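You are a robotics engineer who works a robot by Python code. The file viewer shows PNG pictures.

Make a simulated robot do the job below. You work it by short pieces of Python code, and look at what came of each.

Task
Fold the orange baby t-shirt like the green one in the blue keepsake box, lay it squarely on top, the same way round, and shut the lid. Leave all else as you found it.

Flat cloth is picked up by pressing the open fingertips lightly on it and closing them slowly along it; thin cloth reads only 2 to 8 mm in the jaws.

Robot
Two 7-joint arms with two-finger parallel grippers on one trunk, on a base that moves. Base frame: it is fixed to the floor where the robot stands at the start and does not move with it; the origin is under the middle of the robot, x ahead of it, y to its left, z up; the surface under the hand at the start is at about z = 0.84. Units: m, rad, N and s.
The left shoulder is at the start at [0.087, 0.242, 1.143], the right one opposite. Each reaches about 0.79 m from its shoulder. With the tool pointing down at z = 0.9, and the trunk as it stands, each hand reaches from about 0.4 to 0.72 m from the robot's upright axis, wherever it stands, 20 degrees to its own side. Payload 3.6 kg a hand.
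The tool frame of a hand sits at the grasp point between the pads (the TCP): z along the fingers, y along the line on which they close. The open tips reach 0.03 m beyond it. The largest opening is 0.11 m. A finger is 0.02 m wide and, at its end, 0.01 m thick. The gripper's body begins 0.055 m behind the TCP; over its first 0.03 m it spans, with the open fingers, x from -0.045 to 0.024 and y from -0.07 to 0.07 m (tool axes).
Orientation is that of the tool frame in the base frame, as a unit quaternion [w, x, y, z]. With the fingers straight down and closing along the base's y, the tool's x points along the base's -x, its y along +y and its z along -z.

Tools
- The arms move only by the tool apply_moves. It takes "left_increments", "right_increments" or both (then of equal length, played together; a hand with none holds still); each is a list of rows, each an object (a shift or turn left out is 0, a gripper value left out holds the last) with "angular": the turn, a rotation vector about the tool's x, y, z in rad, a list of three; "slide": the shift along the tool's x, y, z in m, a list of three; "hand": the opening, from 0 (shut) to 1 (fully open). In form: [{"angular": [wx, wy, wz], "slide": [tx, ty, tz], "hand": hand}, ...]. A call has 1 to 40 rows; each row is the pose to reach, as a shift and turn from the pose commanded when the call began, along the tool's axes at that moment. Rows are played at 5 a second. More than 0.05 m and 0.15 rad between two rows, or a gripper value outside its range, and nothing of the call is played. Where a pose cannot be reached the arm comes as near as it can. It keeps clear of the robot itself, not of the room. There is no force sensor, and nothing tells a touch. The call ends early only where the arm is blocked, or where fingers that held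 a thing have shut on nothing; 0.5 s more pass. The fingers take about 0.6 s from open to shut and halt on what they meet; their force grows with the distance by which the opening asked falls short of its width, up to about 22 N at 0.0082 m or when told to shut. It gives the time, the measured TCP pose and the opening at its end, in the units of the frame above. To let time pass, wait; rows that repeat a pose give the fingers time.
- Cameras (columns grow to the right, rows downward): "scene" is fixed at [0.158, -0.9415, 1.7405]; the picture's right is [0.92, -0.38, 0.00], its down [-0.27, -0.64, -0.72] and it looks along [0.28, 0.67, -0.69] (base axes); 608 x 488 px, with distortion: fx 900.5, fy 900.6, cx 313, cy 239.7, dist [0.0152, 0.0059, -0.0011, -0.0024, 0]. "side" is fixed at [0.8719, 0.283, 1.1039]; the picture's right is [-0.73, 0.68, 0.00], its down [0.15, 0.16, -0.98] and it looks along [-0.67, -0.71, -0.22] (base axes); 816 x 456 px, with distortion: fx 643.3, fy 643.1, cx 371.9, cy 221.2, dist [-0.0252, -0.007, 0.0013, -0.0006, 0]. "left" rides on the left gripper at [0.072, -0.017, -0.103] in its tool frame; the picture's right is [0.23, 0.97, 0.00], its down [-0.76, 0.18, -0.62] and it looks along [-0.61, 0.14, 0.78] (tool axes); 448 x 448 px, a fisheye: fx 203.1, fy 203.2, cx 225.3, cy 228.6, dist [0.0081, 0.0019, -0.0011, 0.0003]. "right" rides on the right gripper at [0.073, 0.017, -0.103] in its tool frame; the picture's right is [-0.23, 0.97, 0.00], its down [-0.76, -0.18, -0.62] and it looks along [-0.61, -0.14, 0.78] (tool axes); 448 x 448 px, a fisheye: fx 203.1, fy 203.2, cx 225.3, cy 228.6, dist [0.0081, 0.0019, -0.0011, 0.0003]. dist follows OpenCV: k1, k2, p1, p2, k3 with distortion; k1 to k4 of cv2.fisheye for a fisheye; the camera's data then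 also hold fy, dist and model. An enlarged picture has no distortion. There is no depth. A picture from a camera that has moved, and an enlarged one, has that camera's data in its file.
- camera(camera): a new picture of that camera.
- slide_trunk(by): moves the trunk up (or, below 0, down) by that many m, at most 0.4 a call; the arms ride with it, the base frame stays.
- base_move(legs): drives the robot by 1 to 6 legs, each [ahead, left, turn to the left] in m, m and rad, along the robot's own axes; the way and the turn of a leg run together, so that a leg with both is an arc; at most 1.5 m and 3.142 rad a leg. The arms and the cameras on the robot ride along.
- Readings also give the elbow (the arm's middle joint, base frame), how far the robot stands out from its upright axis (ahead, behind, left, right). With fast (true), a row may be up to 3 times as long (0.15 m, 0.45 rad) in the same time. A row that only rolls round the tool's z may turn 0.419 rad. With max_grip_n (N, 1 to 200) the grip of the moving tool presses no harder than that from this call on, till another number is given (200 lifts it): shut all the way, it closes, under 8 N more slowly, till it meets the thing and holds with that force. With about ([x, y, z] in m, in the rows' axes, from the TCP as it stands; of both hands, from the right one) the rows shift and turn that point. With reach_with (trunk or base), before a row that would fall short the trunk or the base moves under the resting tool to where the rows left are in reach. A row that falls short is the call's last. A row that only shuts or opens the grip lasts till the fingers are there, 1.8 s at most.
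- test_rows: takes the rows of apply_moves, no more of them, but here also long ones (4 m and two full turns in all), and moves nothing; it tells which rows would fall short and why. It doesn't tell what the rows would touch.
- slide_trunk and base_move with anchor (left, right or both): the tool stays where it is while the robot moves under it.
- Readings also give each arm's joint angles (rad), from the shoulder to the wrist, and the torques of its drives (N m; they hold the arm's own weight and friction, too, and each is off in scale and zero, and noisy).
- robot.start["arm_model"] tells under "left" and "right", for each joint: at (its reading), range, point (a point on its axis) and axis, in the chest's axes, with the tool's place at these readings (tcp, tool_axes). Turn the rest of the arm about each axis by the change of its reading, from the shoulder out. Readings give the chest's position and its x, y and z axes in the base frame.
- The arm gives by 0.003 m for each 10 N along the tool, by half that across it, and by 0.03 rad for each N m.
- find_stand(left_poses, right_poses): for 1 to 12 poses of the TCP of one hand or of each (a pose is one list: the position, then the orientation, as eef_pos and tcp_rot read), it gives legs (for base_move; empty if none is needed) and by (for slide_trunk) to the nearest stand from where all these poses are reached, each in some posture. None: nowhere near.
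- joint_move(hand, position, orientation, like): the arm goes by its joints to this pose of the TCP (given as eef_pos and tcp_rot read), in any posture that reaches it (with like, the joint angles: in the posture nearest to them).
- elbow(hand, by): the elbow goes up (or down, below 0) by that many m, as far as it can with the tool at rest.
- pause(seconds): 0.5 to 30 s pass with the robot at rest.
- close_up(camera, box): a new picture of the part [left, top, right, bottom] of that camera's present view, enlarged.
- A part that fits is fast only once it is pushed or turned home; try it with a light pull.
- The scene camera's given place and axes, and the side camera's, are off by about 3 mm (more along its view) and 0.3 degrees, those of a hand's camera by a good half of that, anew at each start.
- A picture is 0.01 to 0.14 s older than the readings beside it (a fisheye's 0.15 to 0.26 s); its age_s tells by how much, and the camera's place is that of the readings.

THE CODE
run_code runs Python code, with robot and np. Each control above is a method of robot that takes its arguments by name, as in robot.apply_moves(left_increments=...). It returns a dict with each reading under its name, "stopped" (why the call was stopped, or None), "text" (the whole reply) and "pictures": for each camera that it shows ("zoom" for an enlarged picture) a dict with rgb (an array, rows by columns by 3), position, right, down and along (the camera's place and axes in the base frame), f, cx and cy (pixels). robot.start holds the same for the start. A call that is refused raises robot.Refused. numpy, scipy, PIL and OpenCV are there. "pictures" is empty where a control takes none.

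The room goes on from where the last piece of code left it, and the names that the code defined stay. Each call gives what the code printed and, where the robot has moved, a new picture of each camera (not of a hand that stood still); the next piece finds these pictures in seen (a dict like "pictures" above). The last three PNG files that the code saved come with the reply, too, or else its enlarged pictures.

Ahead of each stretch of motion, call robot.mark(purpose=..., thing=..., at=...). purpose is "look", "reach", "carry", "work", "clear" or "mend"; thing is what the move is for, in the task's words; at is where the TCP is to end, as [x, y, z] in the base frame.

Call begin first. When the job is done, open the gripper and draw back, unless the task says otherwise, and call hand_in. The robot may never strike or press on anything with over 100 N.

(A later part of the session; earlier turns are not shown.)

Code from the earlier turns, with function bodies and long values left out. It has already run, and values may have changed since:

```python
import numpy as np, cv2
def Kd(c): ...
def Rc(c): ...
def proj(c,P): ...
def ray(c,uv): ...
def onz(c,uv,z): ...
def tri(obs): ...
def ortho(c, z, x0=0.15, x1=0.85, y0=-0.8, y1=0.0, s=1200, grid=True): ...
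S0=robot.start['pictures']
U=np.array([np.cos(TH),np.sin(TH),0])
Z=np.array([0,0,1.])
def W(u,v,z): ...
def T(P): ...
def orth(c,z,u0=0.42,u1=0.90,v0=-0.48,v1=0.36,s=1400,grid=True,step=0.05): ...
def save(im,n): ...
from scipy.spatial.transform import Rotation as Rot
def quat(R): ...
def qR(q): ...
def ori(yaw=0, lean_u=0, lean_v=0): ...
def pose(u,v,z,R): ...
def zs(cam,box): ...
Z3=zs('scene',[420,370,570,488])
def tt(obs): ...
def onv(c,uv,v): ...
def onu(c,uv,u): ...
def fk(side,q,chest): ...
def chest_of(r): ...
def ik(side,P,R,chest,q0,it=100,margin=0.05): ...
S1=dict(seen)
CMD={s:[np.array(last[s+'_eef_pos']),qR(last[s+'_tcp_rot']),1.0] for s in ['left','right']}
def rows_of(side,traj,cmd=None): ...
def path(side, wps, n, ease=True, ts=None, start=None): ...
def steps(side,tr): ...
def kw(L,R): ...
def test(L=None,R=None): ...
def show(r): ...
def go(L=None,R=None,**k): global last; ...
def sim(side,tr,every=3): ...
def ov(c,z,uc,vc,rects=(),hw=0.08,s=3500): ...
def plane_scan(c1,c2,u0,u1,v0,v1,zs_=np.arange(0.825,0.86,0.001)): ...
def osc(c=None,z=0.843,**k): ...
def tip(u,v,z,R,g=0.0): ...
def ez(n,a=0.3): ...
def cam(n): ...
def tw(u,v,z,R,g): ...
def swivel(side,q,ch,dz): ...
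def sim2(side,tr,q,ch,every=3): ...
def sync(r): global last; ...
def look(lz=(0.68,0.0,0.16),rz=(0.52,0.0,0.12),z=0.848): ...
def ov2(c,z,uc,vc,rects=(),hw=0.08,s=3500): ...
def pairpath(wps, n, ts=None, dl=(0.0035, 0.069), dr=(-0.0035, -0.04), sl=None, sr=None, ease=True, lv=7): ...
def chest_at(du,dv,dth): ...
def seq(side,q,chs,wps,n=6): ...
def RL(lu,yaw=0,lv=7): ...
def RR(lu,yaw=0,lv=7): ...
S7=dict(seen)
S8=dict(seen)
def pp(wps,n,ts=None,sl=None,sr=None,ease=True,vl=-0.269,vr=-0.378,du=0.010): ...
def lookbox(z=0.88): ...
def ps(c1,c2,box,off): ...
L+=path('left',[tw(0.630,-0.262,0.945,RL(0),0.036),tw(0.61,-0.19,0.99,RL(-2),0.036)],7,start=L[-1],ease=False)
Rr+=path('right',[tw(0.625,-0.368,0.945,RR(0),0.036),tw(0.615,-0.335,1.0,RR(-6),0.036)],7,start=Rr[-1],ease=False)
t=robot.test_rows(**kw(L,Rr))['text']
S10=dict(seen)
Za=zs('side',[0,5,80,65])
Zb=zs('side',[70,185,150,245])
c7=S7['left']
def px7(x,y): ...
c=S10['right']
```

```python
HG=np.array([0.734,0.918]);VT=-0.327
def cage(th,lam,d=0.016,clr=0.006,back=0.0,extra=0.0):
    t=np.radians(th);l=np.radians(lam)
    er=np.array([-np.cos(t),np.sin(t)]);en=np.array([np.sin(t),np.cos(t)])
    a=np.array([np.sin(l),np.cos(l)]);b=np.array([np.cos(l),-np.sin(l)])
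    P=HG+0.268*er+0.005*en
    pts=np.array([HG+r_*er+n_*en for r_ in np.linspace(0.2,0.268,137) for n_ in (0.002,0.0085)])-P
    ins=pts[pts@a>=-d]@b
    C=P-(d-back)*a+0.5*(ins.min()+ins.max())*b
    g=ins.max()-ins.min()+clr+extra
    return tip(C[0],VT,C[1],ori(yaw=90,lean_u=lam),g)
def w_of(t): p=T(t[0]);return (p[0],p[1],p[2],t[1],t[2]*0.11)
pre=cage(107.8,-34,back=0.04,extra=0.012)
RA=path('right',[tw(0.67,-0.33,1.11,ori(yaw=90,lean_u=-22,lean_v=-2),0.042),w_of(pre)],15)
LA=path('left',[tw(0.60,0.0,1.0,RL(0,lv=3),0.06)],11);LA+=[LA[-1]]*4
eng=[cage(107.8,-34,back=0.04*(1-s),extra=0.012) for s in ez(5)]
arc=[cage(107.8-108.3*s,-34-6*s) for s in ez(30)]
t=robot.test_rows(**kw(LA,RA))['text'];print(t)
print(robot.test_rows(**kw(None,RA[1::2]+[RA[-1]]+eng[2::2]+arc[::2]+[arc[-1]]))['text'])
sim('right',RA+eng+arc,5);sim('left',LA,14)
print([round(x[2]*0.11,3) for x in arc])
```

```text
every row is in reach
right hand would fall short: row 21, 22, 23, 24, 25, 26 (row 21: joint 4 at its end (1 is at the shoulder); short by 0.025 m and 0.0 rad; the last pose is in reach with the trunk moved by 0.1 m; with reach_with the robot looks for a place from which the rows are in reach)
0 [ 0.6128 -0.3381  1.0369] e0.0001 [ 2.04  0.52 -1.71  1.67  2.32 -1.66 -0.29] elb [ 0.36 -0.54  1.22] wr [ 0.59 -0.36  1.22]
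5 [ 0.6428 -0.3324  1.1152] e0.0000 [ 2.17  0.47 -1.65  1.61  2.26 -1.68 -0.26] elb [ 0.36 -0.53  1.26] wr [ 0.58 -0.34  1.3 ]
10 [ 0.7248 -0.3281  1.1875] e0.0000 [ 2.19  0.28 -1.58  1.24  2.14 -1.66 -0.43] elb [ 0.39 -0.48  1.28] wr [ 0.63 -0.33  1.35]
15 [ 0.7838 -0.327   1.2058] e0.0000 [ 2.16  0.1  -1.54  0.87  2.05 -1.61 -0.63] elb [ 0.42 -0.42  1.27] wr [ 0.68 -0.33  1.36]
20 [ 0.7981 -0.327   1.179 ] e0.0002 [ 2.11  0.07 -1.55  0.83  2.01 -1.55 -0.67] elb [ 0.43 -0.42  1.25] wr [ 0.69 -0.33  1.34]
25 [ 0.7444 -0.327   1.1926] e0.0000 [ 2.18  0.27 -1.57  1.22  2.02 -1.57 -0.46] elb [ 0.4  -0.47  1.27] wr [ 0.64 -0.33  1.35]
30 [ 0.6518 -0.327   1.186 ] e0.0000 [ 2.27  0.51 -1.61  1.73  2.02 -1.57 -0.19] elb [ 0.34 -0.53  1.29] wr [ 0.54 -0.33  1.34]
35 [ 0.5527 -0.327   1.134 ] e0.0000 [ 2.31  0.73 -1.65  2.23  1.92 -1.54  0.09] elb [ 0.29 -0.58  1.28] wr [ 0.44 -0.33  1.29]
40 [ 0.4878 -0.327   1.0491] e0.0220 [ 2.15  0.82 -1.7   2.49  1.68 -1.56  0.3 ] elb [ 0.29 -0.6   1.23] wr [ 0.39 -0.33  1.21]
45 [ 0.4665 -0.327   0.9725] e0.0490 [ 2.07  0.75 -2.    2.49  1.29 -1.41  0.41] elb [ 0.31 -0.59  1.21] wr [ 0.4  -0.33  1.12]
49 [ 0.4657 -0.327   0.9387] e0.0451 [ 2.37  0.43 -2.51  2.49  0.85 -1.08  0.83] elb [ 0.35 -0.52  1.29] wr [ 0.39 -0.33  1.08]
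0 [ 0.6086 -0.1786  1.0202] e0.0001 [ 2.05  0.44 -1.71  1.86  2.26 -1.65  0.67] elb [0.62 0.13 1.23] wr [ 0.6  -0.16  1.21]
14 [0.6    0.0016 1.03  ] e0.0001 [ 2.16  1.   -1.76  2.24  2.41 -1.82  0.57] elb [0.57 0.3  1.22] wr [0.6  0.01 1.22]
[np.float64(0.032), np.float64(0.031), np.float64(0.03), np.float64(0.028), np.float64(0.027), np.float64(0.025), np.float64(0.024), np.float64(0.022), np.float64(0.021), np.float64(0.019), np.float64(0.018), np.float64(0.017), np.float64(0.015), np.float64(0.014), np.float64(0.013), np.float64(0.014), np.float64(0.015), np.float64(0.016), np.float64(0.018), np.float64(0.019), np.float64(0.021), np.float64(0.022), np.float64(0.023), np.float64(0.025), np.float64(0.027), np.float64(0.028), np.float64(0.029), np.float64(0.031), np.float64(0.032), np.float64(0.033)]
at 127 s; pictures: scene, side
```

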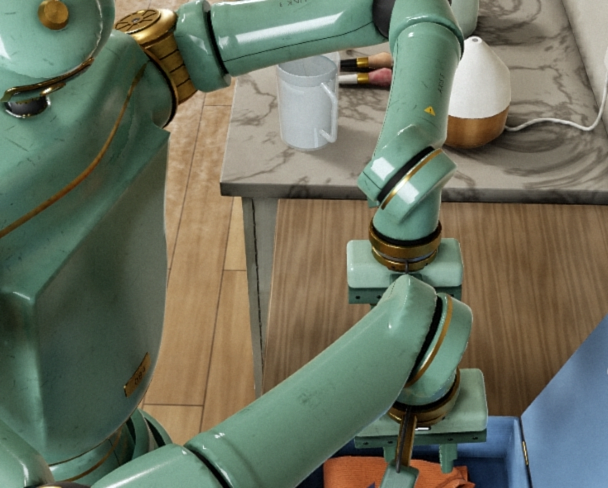

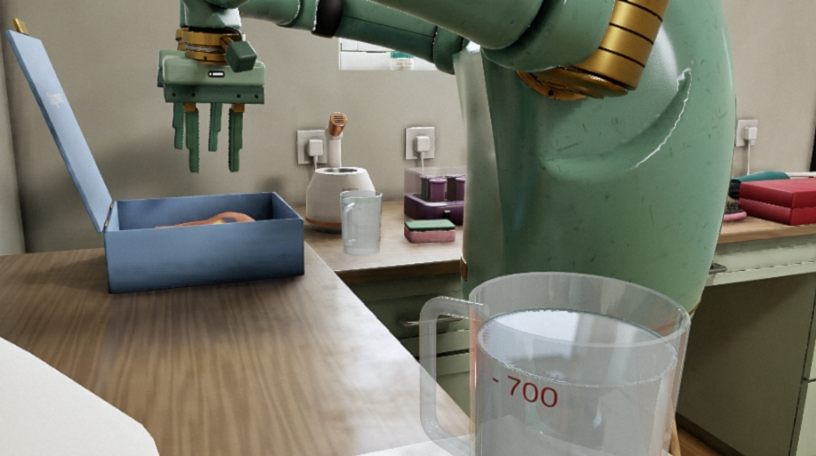

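```python
print('steamer top',tt([(S0['side'],(339,113)),(S8['left'],(150,250))]), 'small jug rim',tt([(S0['side'],(361,194)),(S8['left'],(143,193))]))
print('steamer ring',tt([(S0['side'],(341,171)),(S1['right'],(62,68))]))
def cage(th,lam,rho=0,d=0.017,clr=0.006,back=0.0,extra=0.0):
    t=np.radians(th);l=np.radians(lam)
    er=np.array([-np.cos(t),np.sin(t)]);en=np.array([np.sin(t),np.cos(t)])
    a=np.array([np.sin(l),np.cos(l)]);b=np.array([np.cos(l),-np.sin(l)])
    P=HG+0.268*er+0.005*en
    pts=np.array([HG+r_*er+n_*en for r_ in np.linspace(0.2,0.268,137) for n_ in (0.002,0.0085)])-P
    ins=pts[pts@a>=-d]@b
    C=P-(d-back-0.008*np.sin(np.radians(abs(rho))))*a+0.5*(ins.min()+ins.max())*b
    g=ins.max()-ins.min()+clr+extra
    R=Rot.from_rotvec((b[0]*U+b[1]*Z)*np.radians(rho)).as_matrix()@ori(yaw=90,lean_u=lam)
    return tip(C[0],VT,C[1],R,g)
def sm(x): x=np.clip(x,0,1);return x*x*(3-2*x)
for RHO in (24,-28):
    def arcpose(th): 
        s=(107.8-th)/108.3
        return cage(th,-30-8*s,RHO*sm((95-th)/65))
    pre=cage(107.8,-30,back=0.04,extra=0.012)
    RA=path('right',[tw(0.67,-0.33,1.11,ori(yaw=90,lean_u=-20,lean_v=-2),0.042),w_of(pre)],15)
    eng=[cage(107.8,-30,back=0.04*(1-s),extra=0.012) for s in ez(5)]
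    arc=[arcpose(107.8-108.3*s) for s in ez(30)]
    print(RHO,robot.test_rows(**kw(None,RA[1::2]+[RA[-1]]+eng[2::2]+arc[::2]+[arc[-1]]))['text'])
    sim('right',RA+eng+arc,7)
```

```text
steamer top (array([ 0.4121, -0.3888,  1.0462]), array([0.0218, 0.0218])) small jug rim (array([ 0.354 , -0.421 ,  0.9045]), array([0.0116, 0.0116]))
steamer ring (array([ 0.314 , -0.6497,  0.9118]), array([0.0051, 0.0051]))
24 right hand would fall short: row 22, 23, 24, 25, 26 (row 22: joint 4 at its end (1 is at the shoulder); short by 0.007 m and 0.0 rad; the last pose is in reach with the trunk moved by 0.05 m; with reach_with the robot looks for a place from which the rows are in reach)
0 [ 0.6129 -0.3381  1.037 ] e0.0001 [ 2.04  0.52 -1.71  1.67  2.32 -1.66 -0.29] elb [ 0.36 -0.54  1.22] wr [ 0.59 -0.36  1.22]
7 [ 0.6705 -0.3303  1.15  ] e0.0000 [ 2.2   0.4  -1.63  1.47  2.26 -1.71 -0.31] elb [ 0.37 -0.51  1.27] wr [ 0.6  -0.34  1.33]
14 [ 0.7852 -0.327   1.2123] e0.0000 [ 2.18  0.   -1.54  0.67  2.16 -1.71 -0.7 ] elb [ 0.43 -0.4   1.27] wr [ 0.69 -0.33  1.38]
21 [ 0.7927 -0.327   1.1823] e0.0000 [ 2.13  0.03 -1.57  0.73  2.11 -1.63 -0.7 ] elb [ 0.43 -0.41  1.26] wr [ 0.7  -0.33  1.35]
28 [ 0.6933 -0.3282  1.1936] e0.0000 [ 2.23  0.4  -1.59  1.45  2.13 -1.6  -0.36] elb [ 0.37 -0.5   1.28] wr [ 0.59 -0.34  1.35]
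35 [ 0.5537 -0.3369  1.1346] e0.0000 [ 2.1   0.91 -1.48  2.15  2.06 -1.33 -0.34] elb [ 0.26 -0.61  1.22] wr [ 0.45 -0.4   1.28]
42 [ 0.4765 -0.3392  1.0156] e0.0085 [ 1.77  1.2  -1.54  2.49  1.64 -1.03 -0.41] elb [ 0.19 -0.64  1.15] wr [ 0.38 -0.42  1.16]
49 [ 0.4677 -0.3392  0.9393] e0.0094 [ 1.66  1.21 -1.78  2.49  1.19 -0.82 -0.38] elb [ 0.18 -0.64  1.13] wr [ 0.37 -0.42  1.07]
-28 every row is in reach
0 [ 0.6129 -0.3381  1.037 ] e0.0001 [ 2.04  0.52 -1.71  1.67  2.32 -1.66 -0.29] elb [ 0.36 -0.54  1.22] wr [ 0.59 -0.36  1.22]
7 [ 0.6705 -0.3303  1.15  ] e0.0000 [ 2.2   0.4  -1.63  1.47  2.26 -1.71 -0.31] elb [ 0.37 -0.51  1.27] wr [ 0.6  -0.34  1.33]
14 [ 0.7852 -0.327   1.2123] e0.0000 [ 2.18  0.   -1.54  0.67  2.16 -1.71 -0.7 ] elb [ 0.43 -0.4   1.27] wr [ 0.69 -0.33  1.38]
21 [ 0.7927 -0.327   1.1823] e0.0000 [ 2.13  0.03 -1.57  0.73  2.11 -1.63 -0.7 ] elb [ 0.43 -0.41  1.26] wr [ 0.7  -0.33  1.35]
28 [ 0.6933 -0.3256  1.1936] e0.0000 [ 2.27  0.36 -1.63  1.45  2.11 -1.64 -0.29] elb [ 0.37 -0.49  1.29] wr [ 0.59 -0.32  1.35]
35 [ 0.5538 -0.3156  1.1345] e0.0000 [ 2.54  0.4  -1.88  2.14  2.09 -1.77  0.41] elb [ 0.32 -0.49  1.35] wr [ 0.45 -0.24  1.28]
42 [ 0.4767 -0.3129  1.0152] e0.0021 [ 2.47  0.19 -2.09  2.49  1.86 -1.77  1.02] elb [ 0.37 -0.44  1.34] wr [ 0.38 -0.22  1.15]
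49 [ 0.4679 -0.3129  0.939 ] e0.0015 [ 2.21  0.08 -2.24  2.49  1.67 -1.93  1.32] elb [ 0.42 -0.43  1.27] wr [ 0.37 -0.22  1.07]
at 127 s; pictures: scene, side
```

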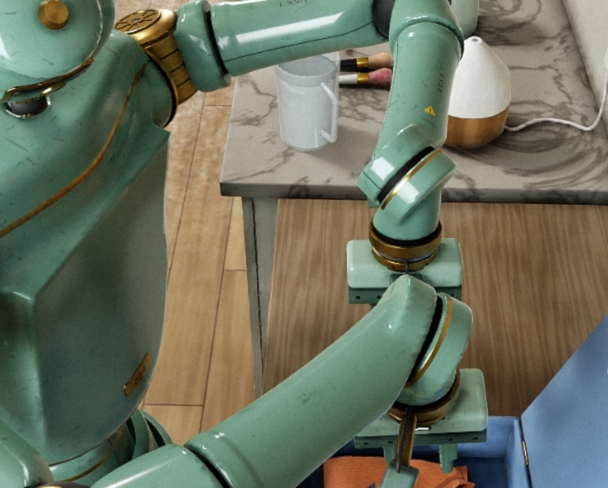

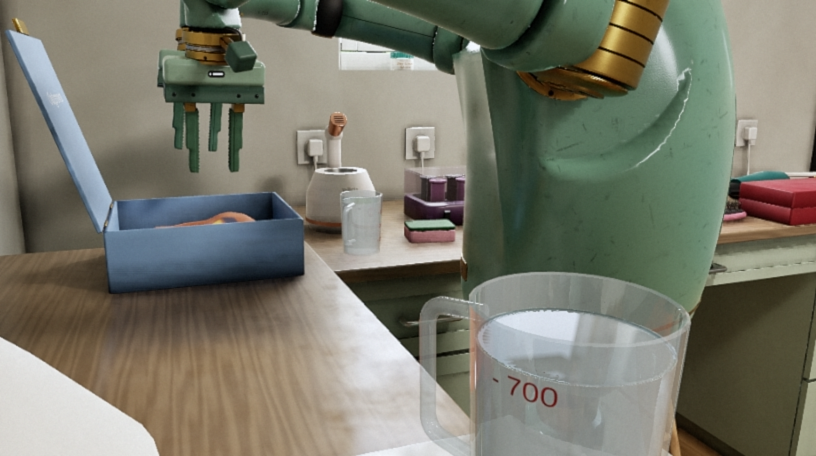

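```python
RHO=-32
def arcpose(th,**k): 
    s=(107.8-th)/108.3
    return cage(th,-30-6*s,RHO*sm((95-th)/65),**k)
pre=cage(107.8,-30,back=0.035,extra=0.012)
RA=path('right',[tw(0.67,-0.33,1.11,ori(yaw=90,lean_u=-20,lean_v=-2),0.042),w_of(pre)],15)
LA=path('left',[tw(0.62,0.03,1.0,RL(0,lv=3),0.06)],12);LA+=[LA[-1]]*3
t=robot.test_rows(**kw(LA,RA))['text'];print(t,steps('left',LA),steps('right',RA))
if t.startswith('every row'):
    robot.mark(purpose='reach',thing='tab of the keepsake box lid',at=list(map(float,cage(107.8,-30)[0])))
    r=go(LA,RA)
    Zc=zs('side',[0,0,120,80]);save(Zc['rgb'],'a.png')
    Zd=zs('right',[150,110,310,270]);save(cv2.resize(Zd['rgb'],None,fx=2,fy=2,interpolation=cv2.INTER_CUBIC),'b.png')
    t_=np.radians(107.8);er=np.array([-np.cos(t_),np.sin(t_)]);en=np.array([np.sin(t_),np.cos(t_)])
    for r_,n_,v_ in [(0.268,0.002,-0.305),(0.268,0.002,-0.349),(0.268,0.008,-0.349),(0.249,0.002,-0.349)]:
        q=HG+r_*er+n_*en;print(r_,n_,v_,2*proj(Zd,W(q[0],v_,q[1])))
```

```text
every row is in reach (np.float64(0.0252), 0.009) (np.float64(0.0237), 0.05)
left uvz [0.6196 0.032  1.0307] err [-0.0004  0.0005  0.0007] roterr [-0.0015  0.0018  0.0015] gap 0.0605 elbow [0.5554 0.3247 1.2049]
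   q [2.155, 1.103, -1.759, 2.21, 2.423, -1.876, 0.475] tau [10.5, -1.56, 5.64, -2.19, 0.11, -0.01, -0.07]
right uvz [ 0.7872 -0.3273  1.2072] err [-0.0005 -0.0003 -0.0008] roterr [ 0.      0.0018 -0.0024] gap 0.0418 elbow [ 0.4305 -0.3957  1.2712]
   q [2.166, 0.0, -1.538, 0.665, 2.147, -1.703, -0.705] tau [16.99, 2.35, 3.35, -1.23, -0.23, 0.35, -0.03]
t 130.5 stopped None chest [ 0.217  -0.0918  1.1489]
0.268 0.002 -0.305 [[393.0086 593.09  ]]
0.268 0.002 -0.349 [[325.1974 367.1642]]
0.268 0.008 -0.349 [[303.4726 362.8016]]
0.249 0.002 -0.349 [[411.5133 320.1364]]
at 130 s; pictures: scene, right, left, side, a.png, b.png
```

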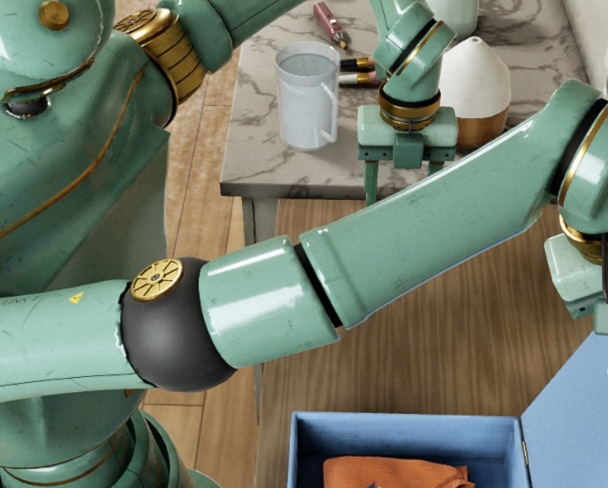

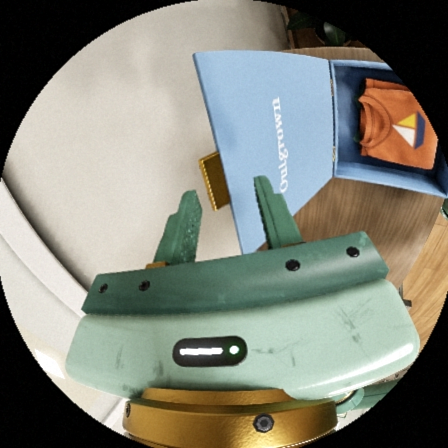

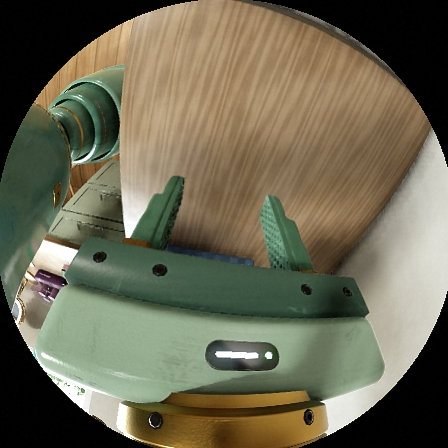

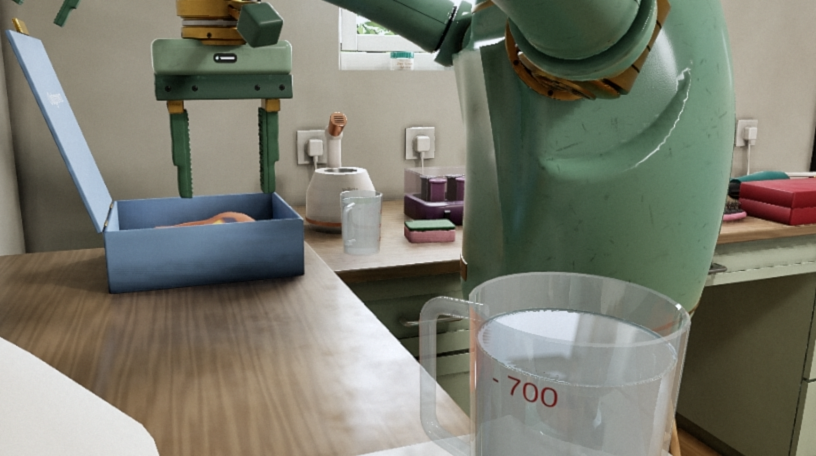

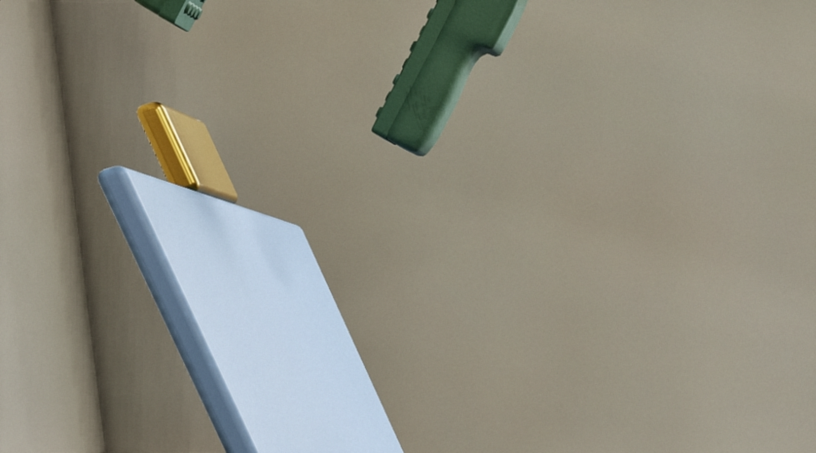

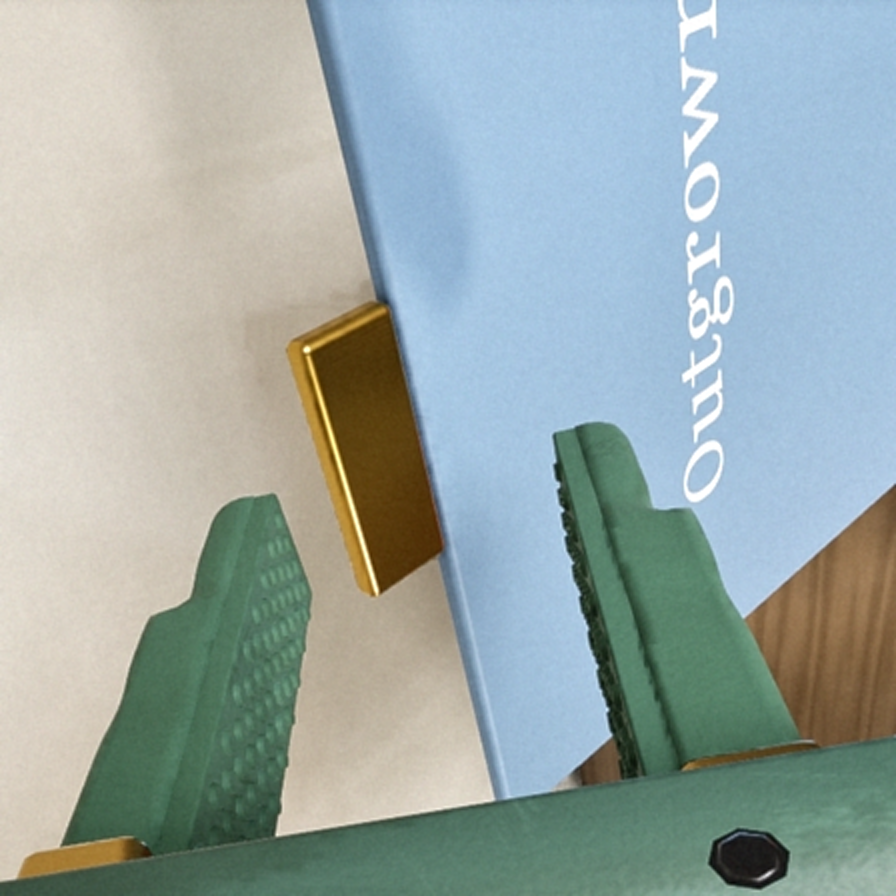

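```python
def arcpose(th,**k):
    global HG
    s=(107.8-th)/108.3
    HG=np.array([0.738-0.003*s,0.9195-0.0015*s])
    return cage(th,-30-6*s,RHO*sm((95-th)/65),**k)
eng=[arcpose(107.8,back=0.035*(1-s),extra=0.012) for s in ez(6)]
arc1=[arcpose(107.8-57.8*s,extra=0.012*max(0,1-5*s)) for s in ez(16,0.5)]
t=robot.test_rows(**kw(None,eng+arc1))['text'];print(t,steps('right',eng+arc1))
if t.startswith('every row'):
    r=go(None,eng)
    robot.mark(purpose='work',thing='lid of the keepsake box, shut',at=list(map(float,arcpose(-0.5)[0])))
    r=go(None,arc1)
    save(zs('side',[80,0,360,300])['rgb'],'a.png')
    save(cv2.resize(zs('right',[150,110,310,270])['rgb'],None,fx=1.5,fy=1.5,interpolation=cv2.INTER_CUBIC),'b.png')
```

```text
every row is in reach (np.float64(0.0212), 0.054)
left uvz [0.6196 0.0321 1.0306] err [-0.0004  0.0006  0.0006] roterr [-0.0015  0.0018  0.0015] gap 0.0605 elbow [0.5554 0.3247 1.2049]
   q [2.155, 1.103, -1.759, 2.21, 2.423, -1.876, 0.475] tau [10.36, -1.84, 5.94, -1.92, 0.1, -0.09, -0.02]
right uvz [ 0.8091 -0.3273  1.179 ] err [-0.0001 -0.0003 -0.0002] roterr [ 0.0006 -0.0009 -0.0023] gap 0.0418 elbow [ 0.4431 -0.3719  1.2519]
   q [2.105, -0.089, -1.531, 0.499, 2.093, -1.642, -0.817] tau [16.48, 1.36, 3.24, -1.18, -0.17, 0.35, -0.06]
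t 132.1 stopped None chest [ 0.2171 -0.0917  1.1489]
left uvz [0.6196 0.032  1.0306] err [-0.0004  0.0005  0.0006] roterr [-0.0015  0.0018  0.0015] gap 0.0605 elbow [0.5554 0.3247 1.2049]
   q [2.154, 1.103, -1.759, 2.21, 2.421, -1.876, 0.475] tau [10.68, -1.47, 5.34, -2.21, 0.08, -0.02, -0.07]
right uvz [ 0.5615 -0.315   1.139 ] err [-0.0001 -0.0005 -0.0003] roterr [ 0.0018  0.0013 -0.0005] gap 0.0153 elbow [ 0.3254 -0.4777  1.3579]
   q [2.564, 0.356, -1.902, 2.077, 2.131, -1.791, 0.387] tau [9.66, 1.15, 4.47, -4.58, -0.44, -0.51, -0.11]
t 135.8 stopped None chest [ 0.217  -0.0917  1.149 ]
at 136 s; pictures: scene, right, side, a.png, b.png
```

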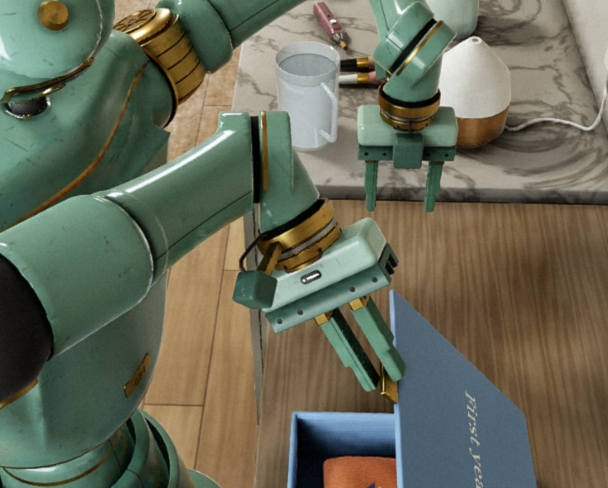

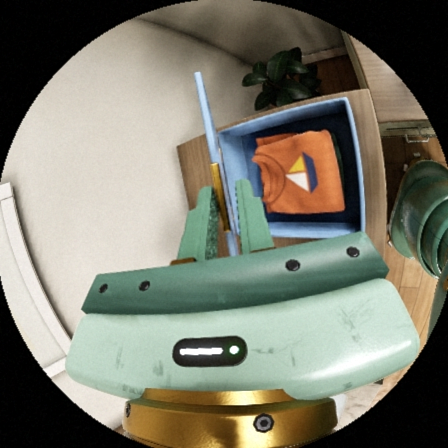

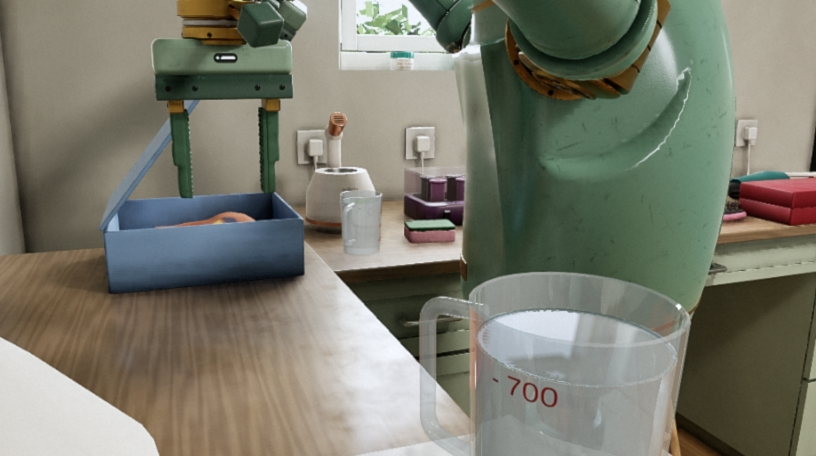

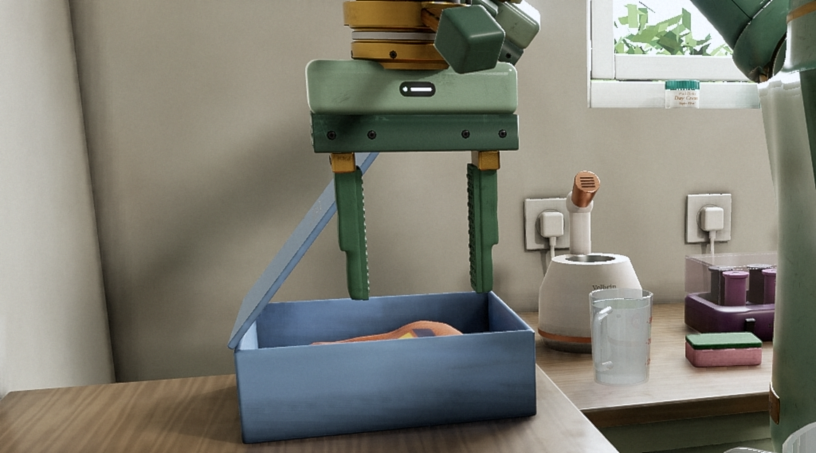

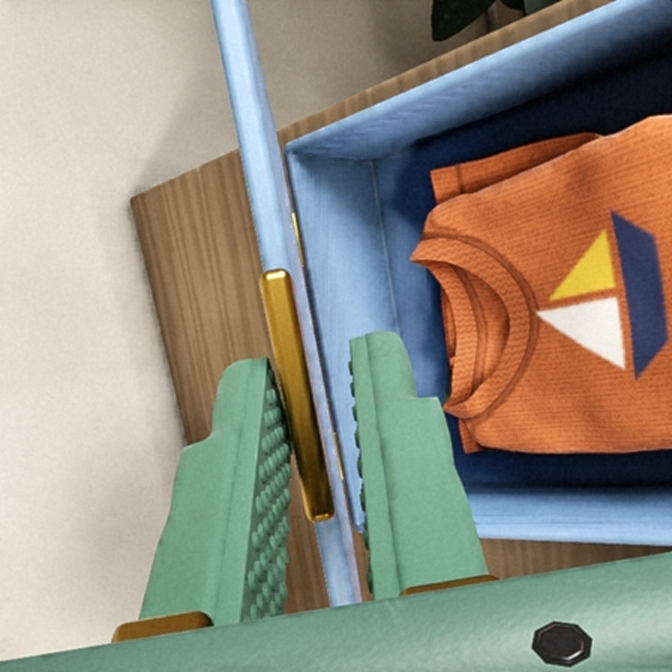

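```python
x=np.arange(1,19)/18
ss=0.55*np.sin(np.pi/2*x)+0.45*(0.5-0.5*np.cos(np.pi*x))
arc2=[arcpose(50-50.7*s) for s in ss]
t=robot.test_rows(**kw(None,arc2))['text'];print(t,steps('right',arc2))
if t.startswith('every row'):
    r=go(None,arc2)
    save(zs('side',[90,150,350,300])['rgb'],'a.png')
    save(cv2.resize(zs('right',[130,90,330,290])['rgb'],None,fx=1.5,fy=1.5,interpolation=cv2.INTER_CUBIC),'b.png')
```

```text
every row is in reach (np.float64(0.0174), 0.028)
left uvz [0.6194 0.0323 1.0307] err [-0.0006  0.0007  0.0007] roterr [-0.0015  0.0018  0.0015] gap 0.0605 elbow [0.5554 0.3247 1.2049]
   q [2.157, 1.103, -1.759, 2.21, 2.424, -1.878, 0.475] tau [10.22, -1.74, 5.49, -2.15, 0.06, -0.02, -0.05]
right uvz [ 0.471  -0.3114  0.9396] err [ 0.0002 -0.0003  0.0014] roterr [ 0.0047  0.0017 -0.003 ] gap 0.0372 elbow [ 0.4172 -0.3807  1.302 ]
   q [2.347, -0.058, -2.292, 2.436, 1.724, -1.728, 1.262] tau [8.76, 1.7, 2.29, -0.63, 0.05, -0.26, -0.02]
t 139.7 stopped None chest [ 0.2168 -0.0914  1.1483]
at 140 s; pictures: scene, right, side, a.png, b.png
```

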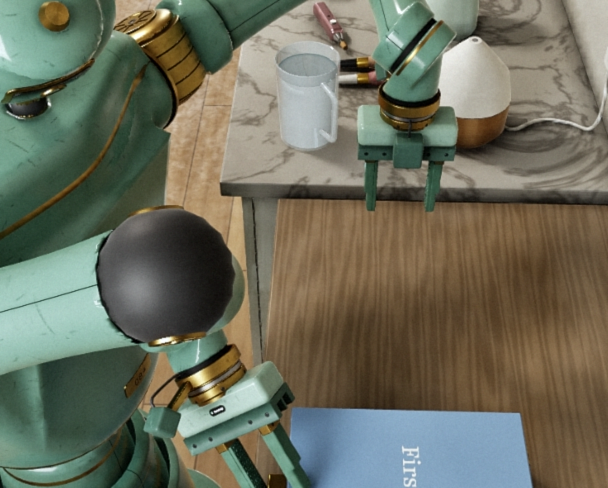

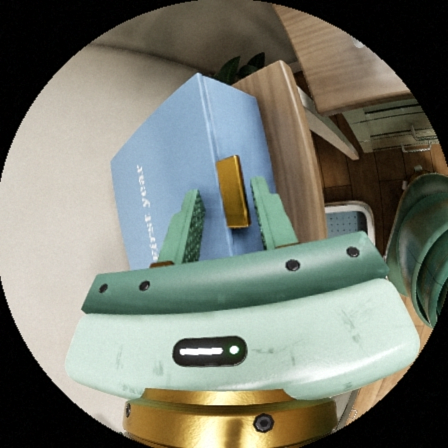

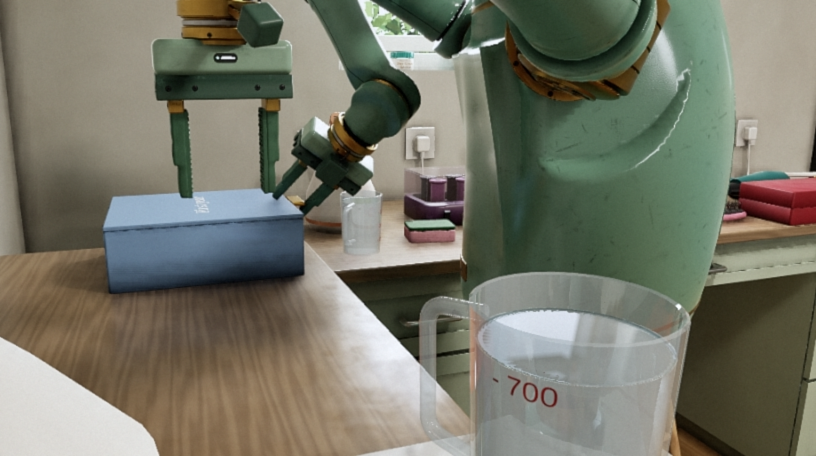

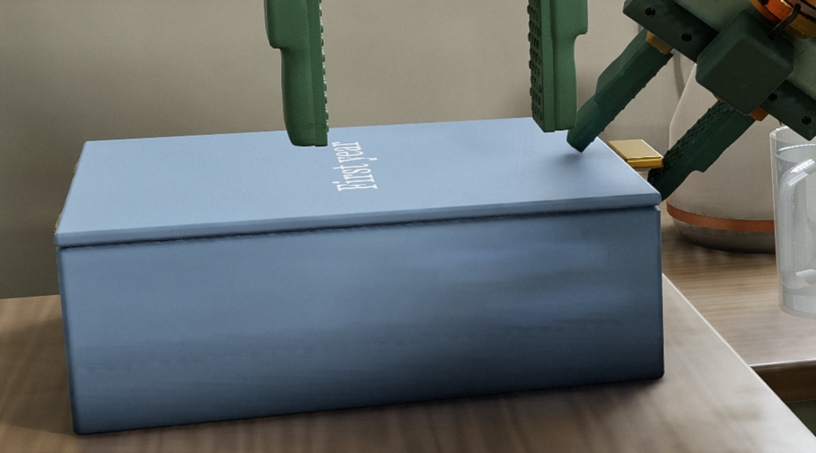

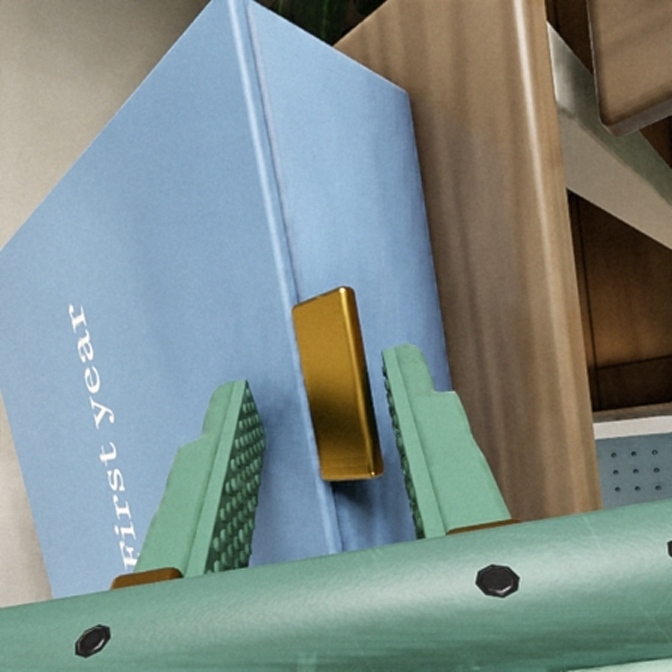

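```python
p,R,h=CMD['right'];pt=T(p)
ax=T(-R[:,2])
w1=pt+0.034*ax
Rr=path('right',[(w1[0],w1[1],w1[2],R,0.062),tw(0.50,-0.275,0.995,ori(yaw=90,lean_u=-22,lean_v=20),0.09),tw(0.53,-0.27,1.04,ori(yaw=90,lean_u=-10,lean_v=8),0.11)],14,ts=[0.33,0.7,1])
L=path('left',[tw(0.60,0.04,1.02,RL(0,lv=3),0.11)],14)
t=robot.test_rows(**kw(None,Rr))['text'];print(t,steps('right',Rr))
if t.startswith('every row'):
    robot.mark(purpose='clear',thing='lid of the keepsake box',at=list(map(float,Rr[-1][0])))
    r=go(None,Rr)
    Ze=zs('side',[80,180,330,320]);save(Ze['rgb'],'a.png')
    now=cam('scene')['rgb'];old=S0['scene']['rgb']
    save(np.hstack([old,now]),'b.png')
    save(np.vstack([S0['side']['rgb'],cam('side')['rgb']]),'c.png')
```

```text
right hand would fall short: row 3, 4, 5 (row 3: the arm would meet the robot's body; short by 0.007 m and 0.0 rad; another posture of the arm reaches the last pose; with reach_with the robot looks for a place from which the rows are in reach) (np.float64(0.0232), 0.104)
at 140 s; pictures: scene, side
```

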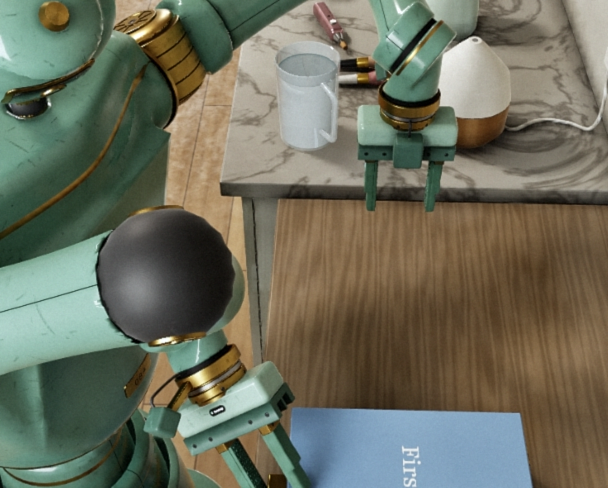

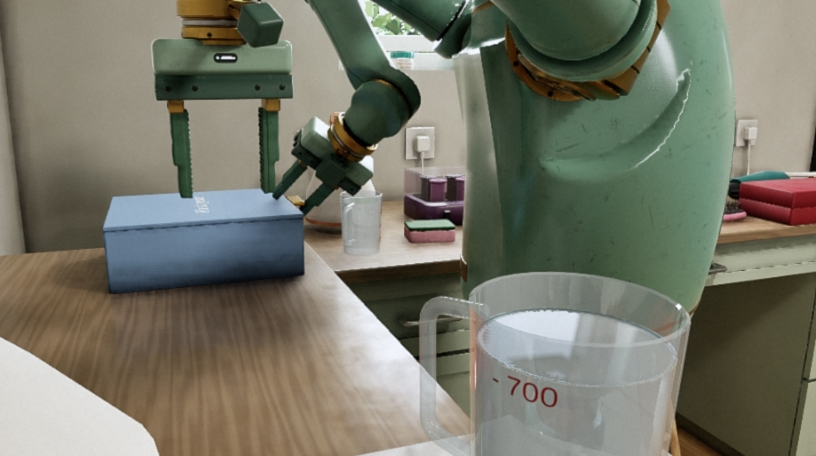

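```python
p,R,h=CMD['right'];tp=T(p+0.03*R[:,2]);print(tp)
def Rrl(lam,rho):
    l=np.radians(lam);b=np.cos(l)*U-np.sin(l)*Z
    return Rot.from_rotvec(b*np.radians(rho)).as_matrix()@ori(yaw=90,lean_u=lam)
Rr=path('right',[tw(tp[0],tp[1],tp[2]+0.003,Rrl(-34,-31),0.075),tw(tp[0]+0.001,tp[1]+0.003,tp[2]+0.05,Rrl(-24,-24),0.095),tw(0.53,-0.29,1.04,Rrl(-10,-8),0.11)],16,ts=[0.24,0.56,1],ease=False)
# clearance of the near finger from the tab tip (u 0.466, z 0.920..0.926)
for (pp_,RR_,hh) in Rr[:10]:
    cs=np.array([T(pp_+RR_@np.array([x_,y_*hh*0.055,0.03])) for y_ in(-1,1) for x_ in(-0.01,0.01)])
    near=cs[np.argsort(cs[:,0])[:2]];far=cs[np.argsort(cs[:,0])[2:]]
    print('near max u %.4f z %.4f | far min z %.4f'%(near[:,0].max(),near[:,2].min(),far[:,2].min()))
t=robot.test_rows(**kw(None,Rr))['text'];print(t,steps('right',Rr))
if t.startswith('every row'):
    robot.mark(purpose='clear',thing='lid of the keepsake box',at=list(map(float,Rr[-1][0])))
    r=go(None,Rr)
    Ze=zs('side',[80,180,330,320]);save(Ze['rgb'],'a.png')
    now=cam('scene')['rgb'];old=S0['scene']['rgb']
    save(np.hstack([old,now]),'b.png')
    save(np.vstack([S0['side']['rgb'],cam('side')['rgb']]),'c.png')
```

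```text
[ 0.4858 -0.327   0.9176]
near max u 0.4686 z 0.8991 | far min z 0.9278
near max u 0.4640 z 0.8969 | far min z 0.9314
near max u 0.4601 z 0.8956 | far min z 0.9348
near max u 0.4570 z 0.8956 | far min z 0.9377
near max u 0.4537 z 0.9000 | far min z 0.9426
near max u 0.4509 z 0.9090 | far min z 0.9513
near max u 0.4486 z 0.9207 | far min z 0.9622
near max u 0.4466 z 0.9333 | far min z 0.9736
near max u 0.4450 z 0.9450 | far min z 0.9836
near max u 0.4446 z 0.9559 | far min z 0.9925
every row is in reach (np.float64(0.0164), 0.053)
left uvz [0.6195 0.0321 1.0306] err [-0.0005  0.0005  0.0006] roterr [-0.0015  0.0018  0.0015] gap 0.0605 elbow [0.5554 0.3247 1.2049]
   q [2.157, 1.103, -1.759, 2.21, 2.424, -1.878, 0.475] tau [10.49, -1.46, 5.7, -1.76, 0.1, -0.03, -0.05]
right uvz [ 0.5246 -0.2857  1.0694] err [-0.0002  0.0002  0.0001] roterr [0.0039 0.0043 0.0015] gap 0.11 elbow [ 0.3461 -0.5026  1.316 ]
   q [2.396, 0.412, -1.873, 2.042, 2.365, -1.632, 0.098] tau [10.96, 1.49, 5.09, -3.28, -0.27, -0.09, 0.02]
t 143.4 stopped None chest [ 0.2169 -0.0916  1.1485]
at 143 s; pictures: scene, right, side, a.png, b.png, c.png
```

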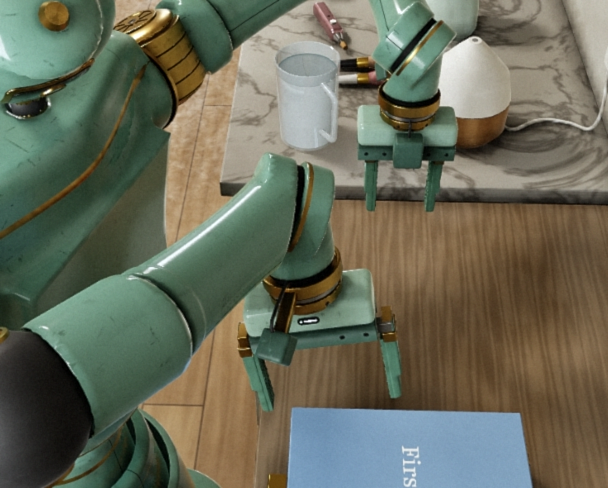

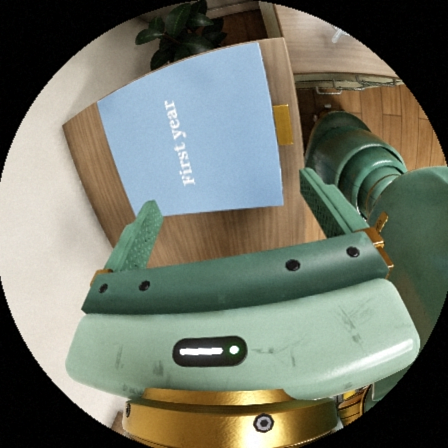

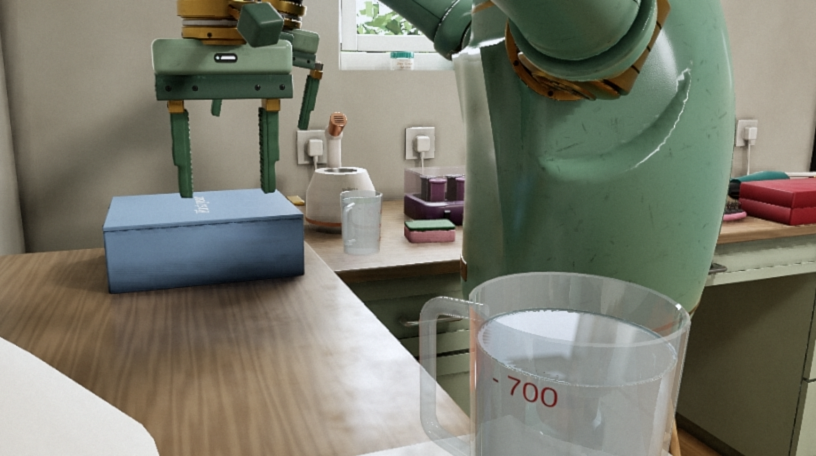

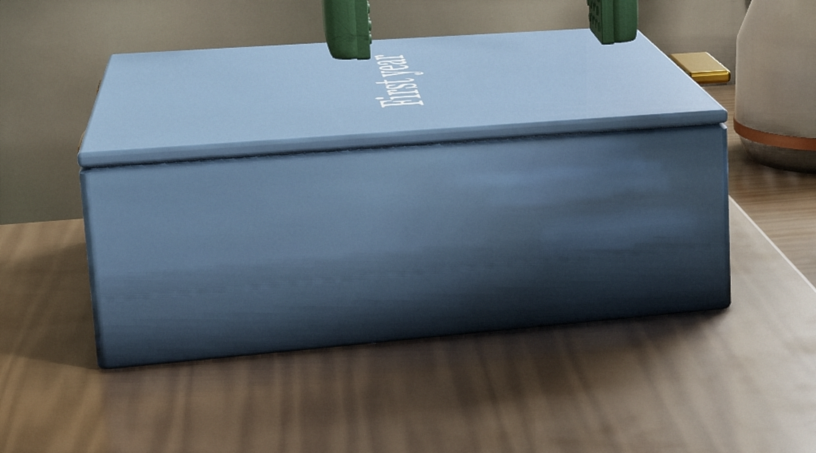

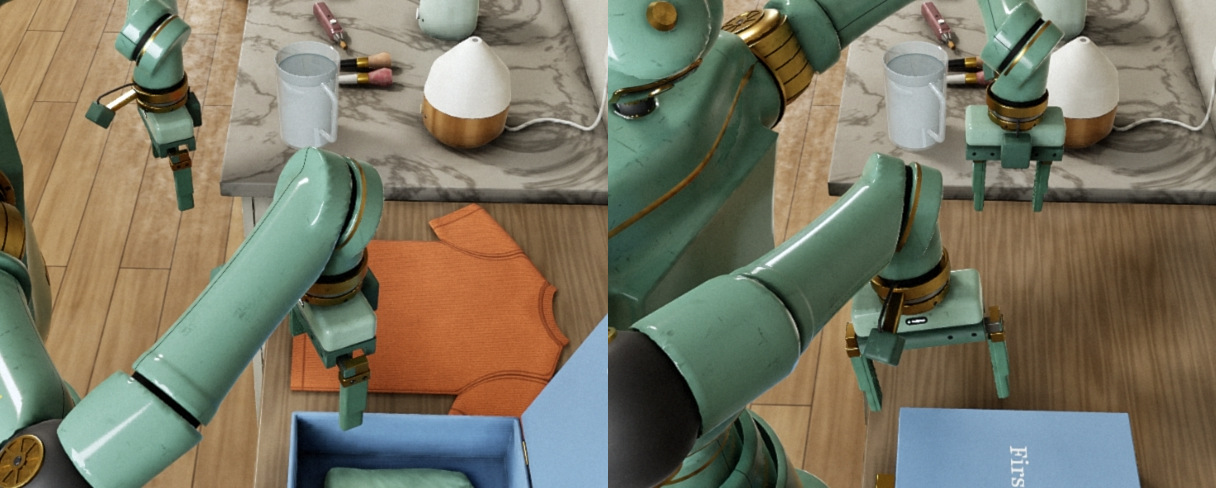

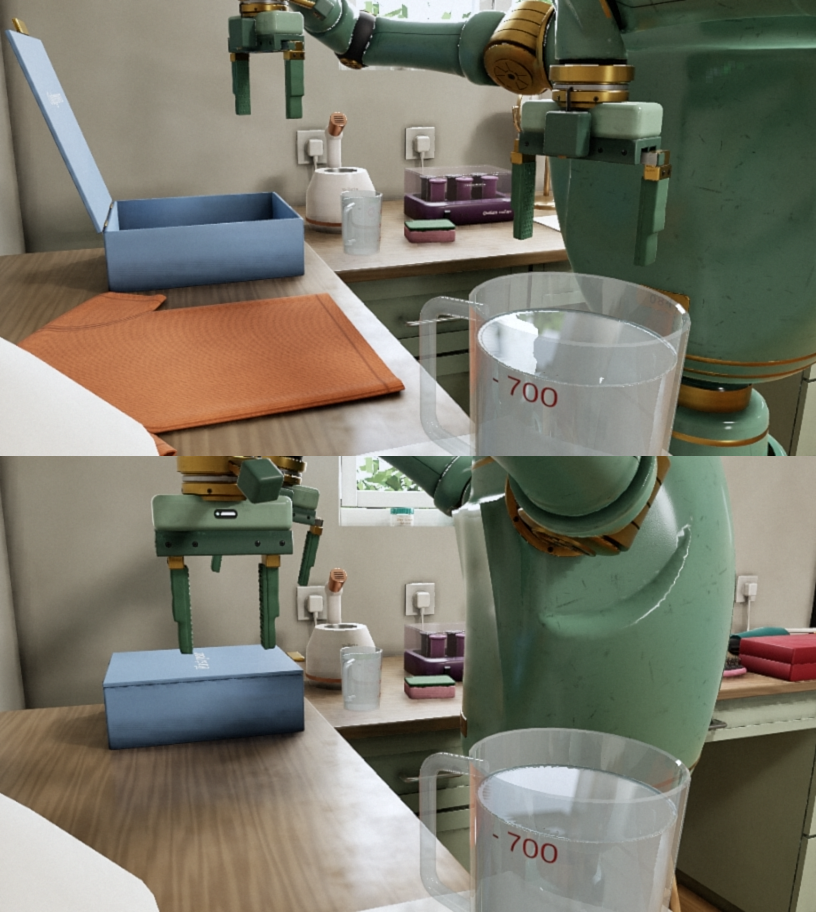

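Request:
hand_in()

```text
Handed in.
```

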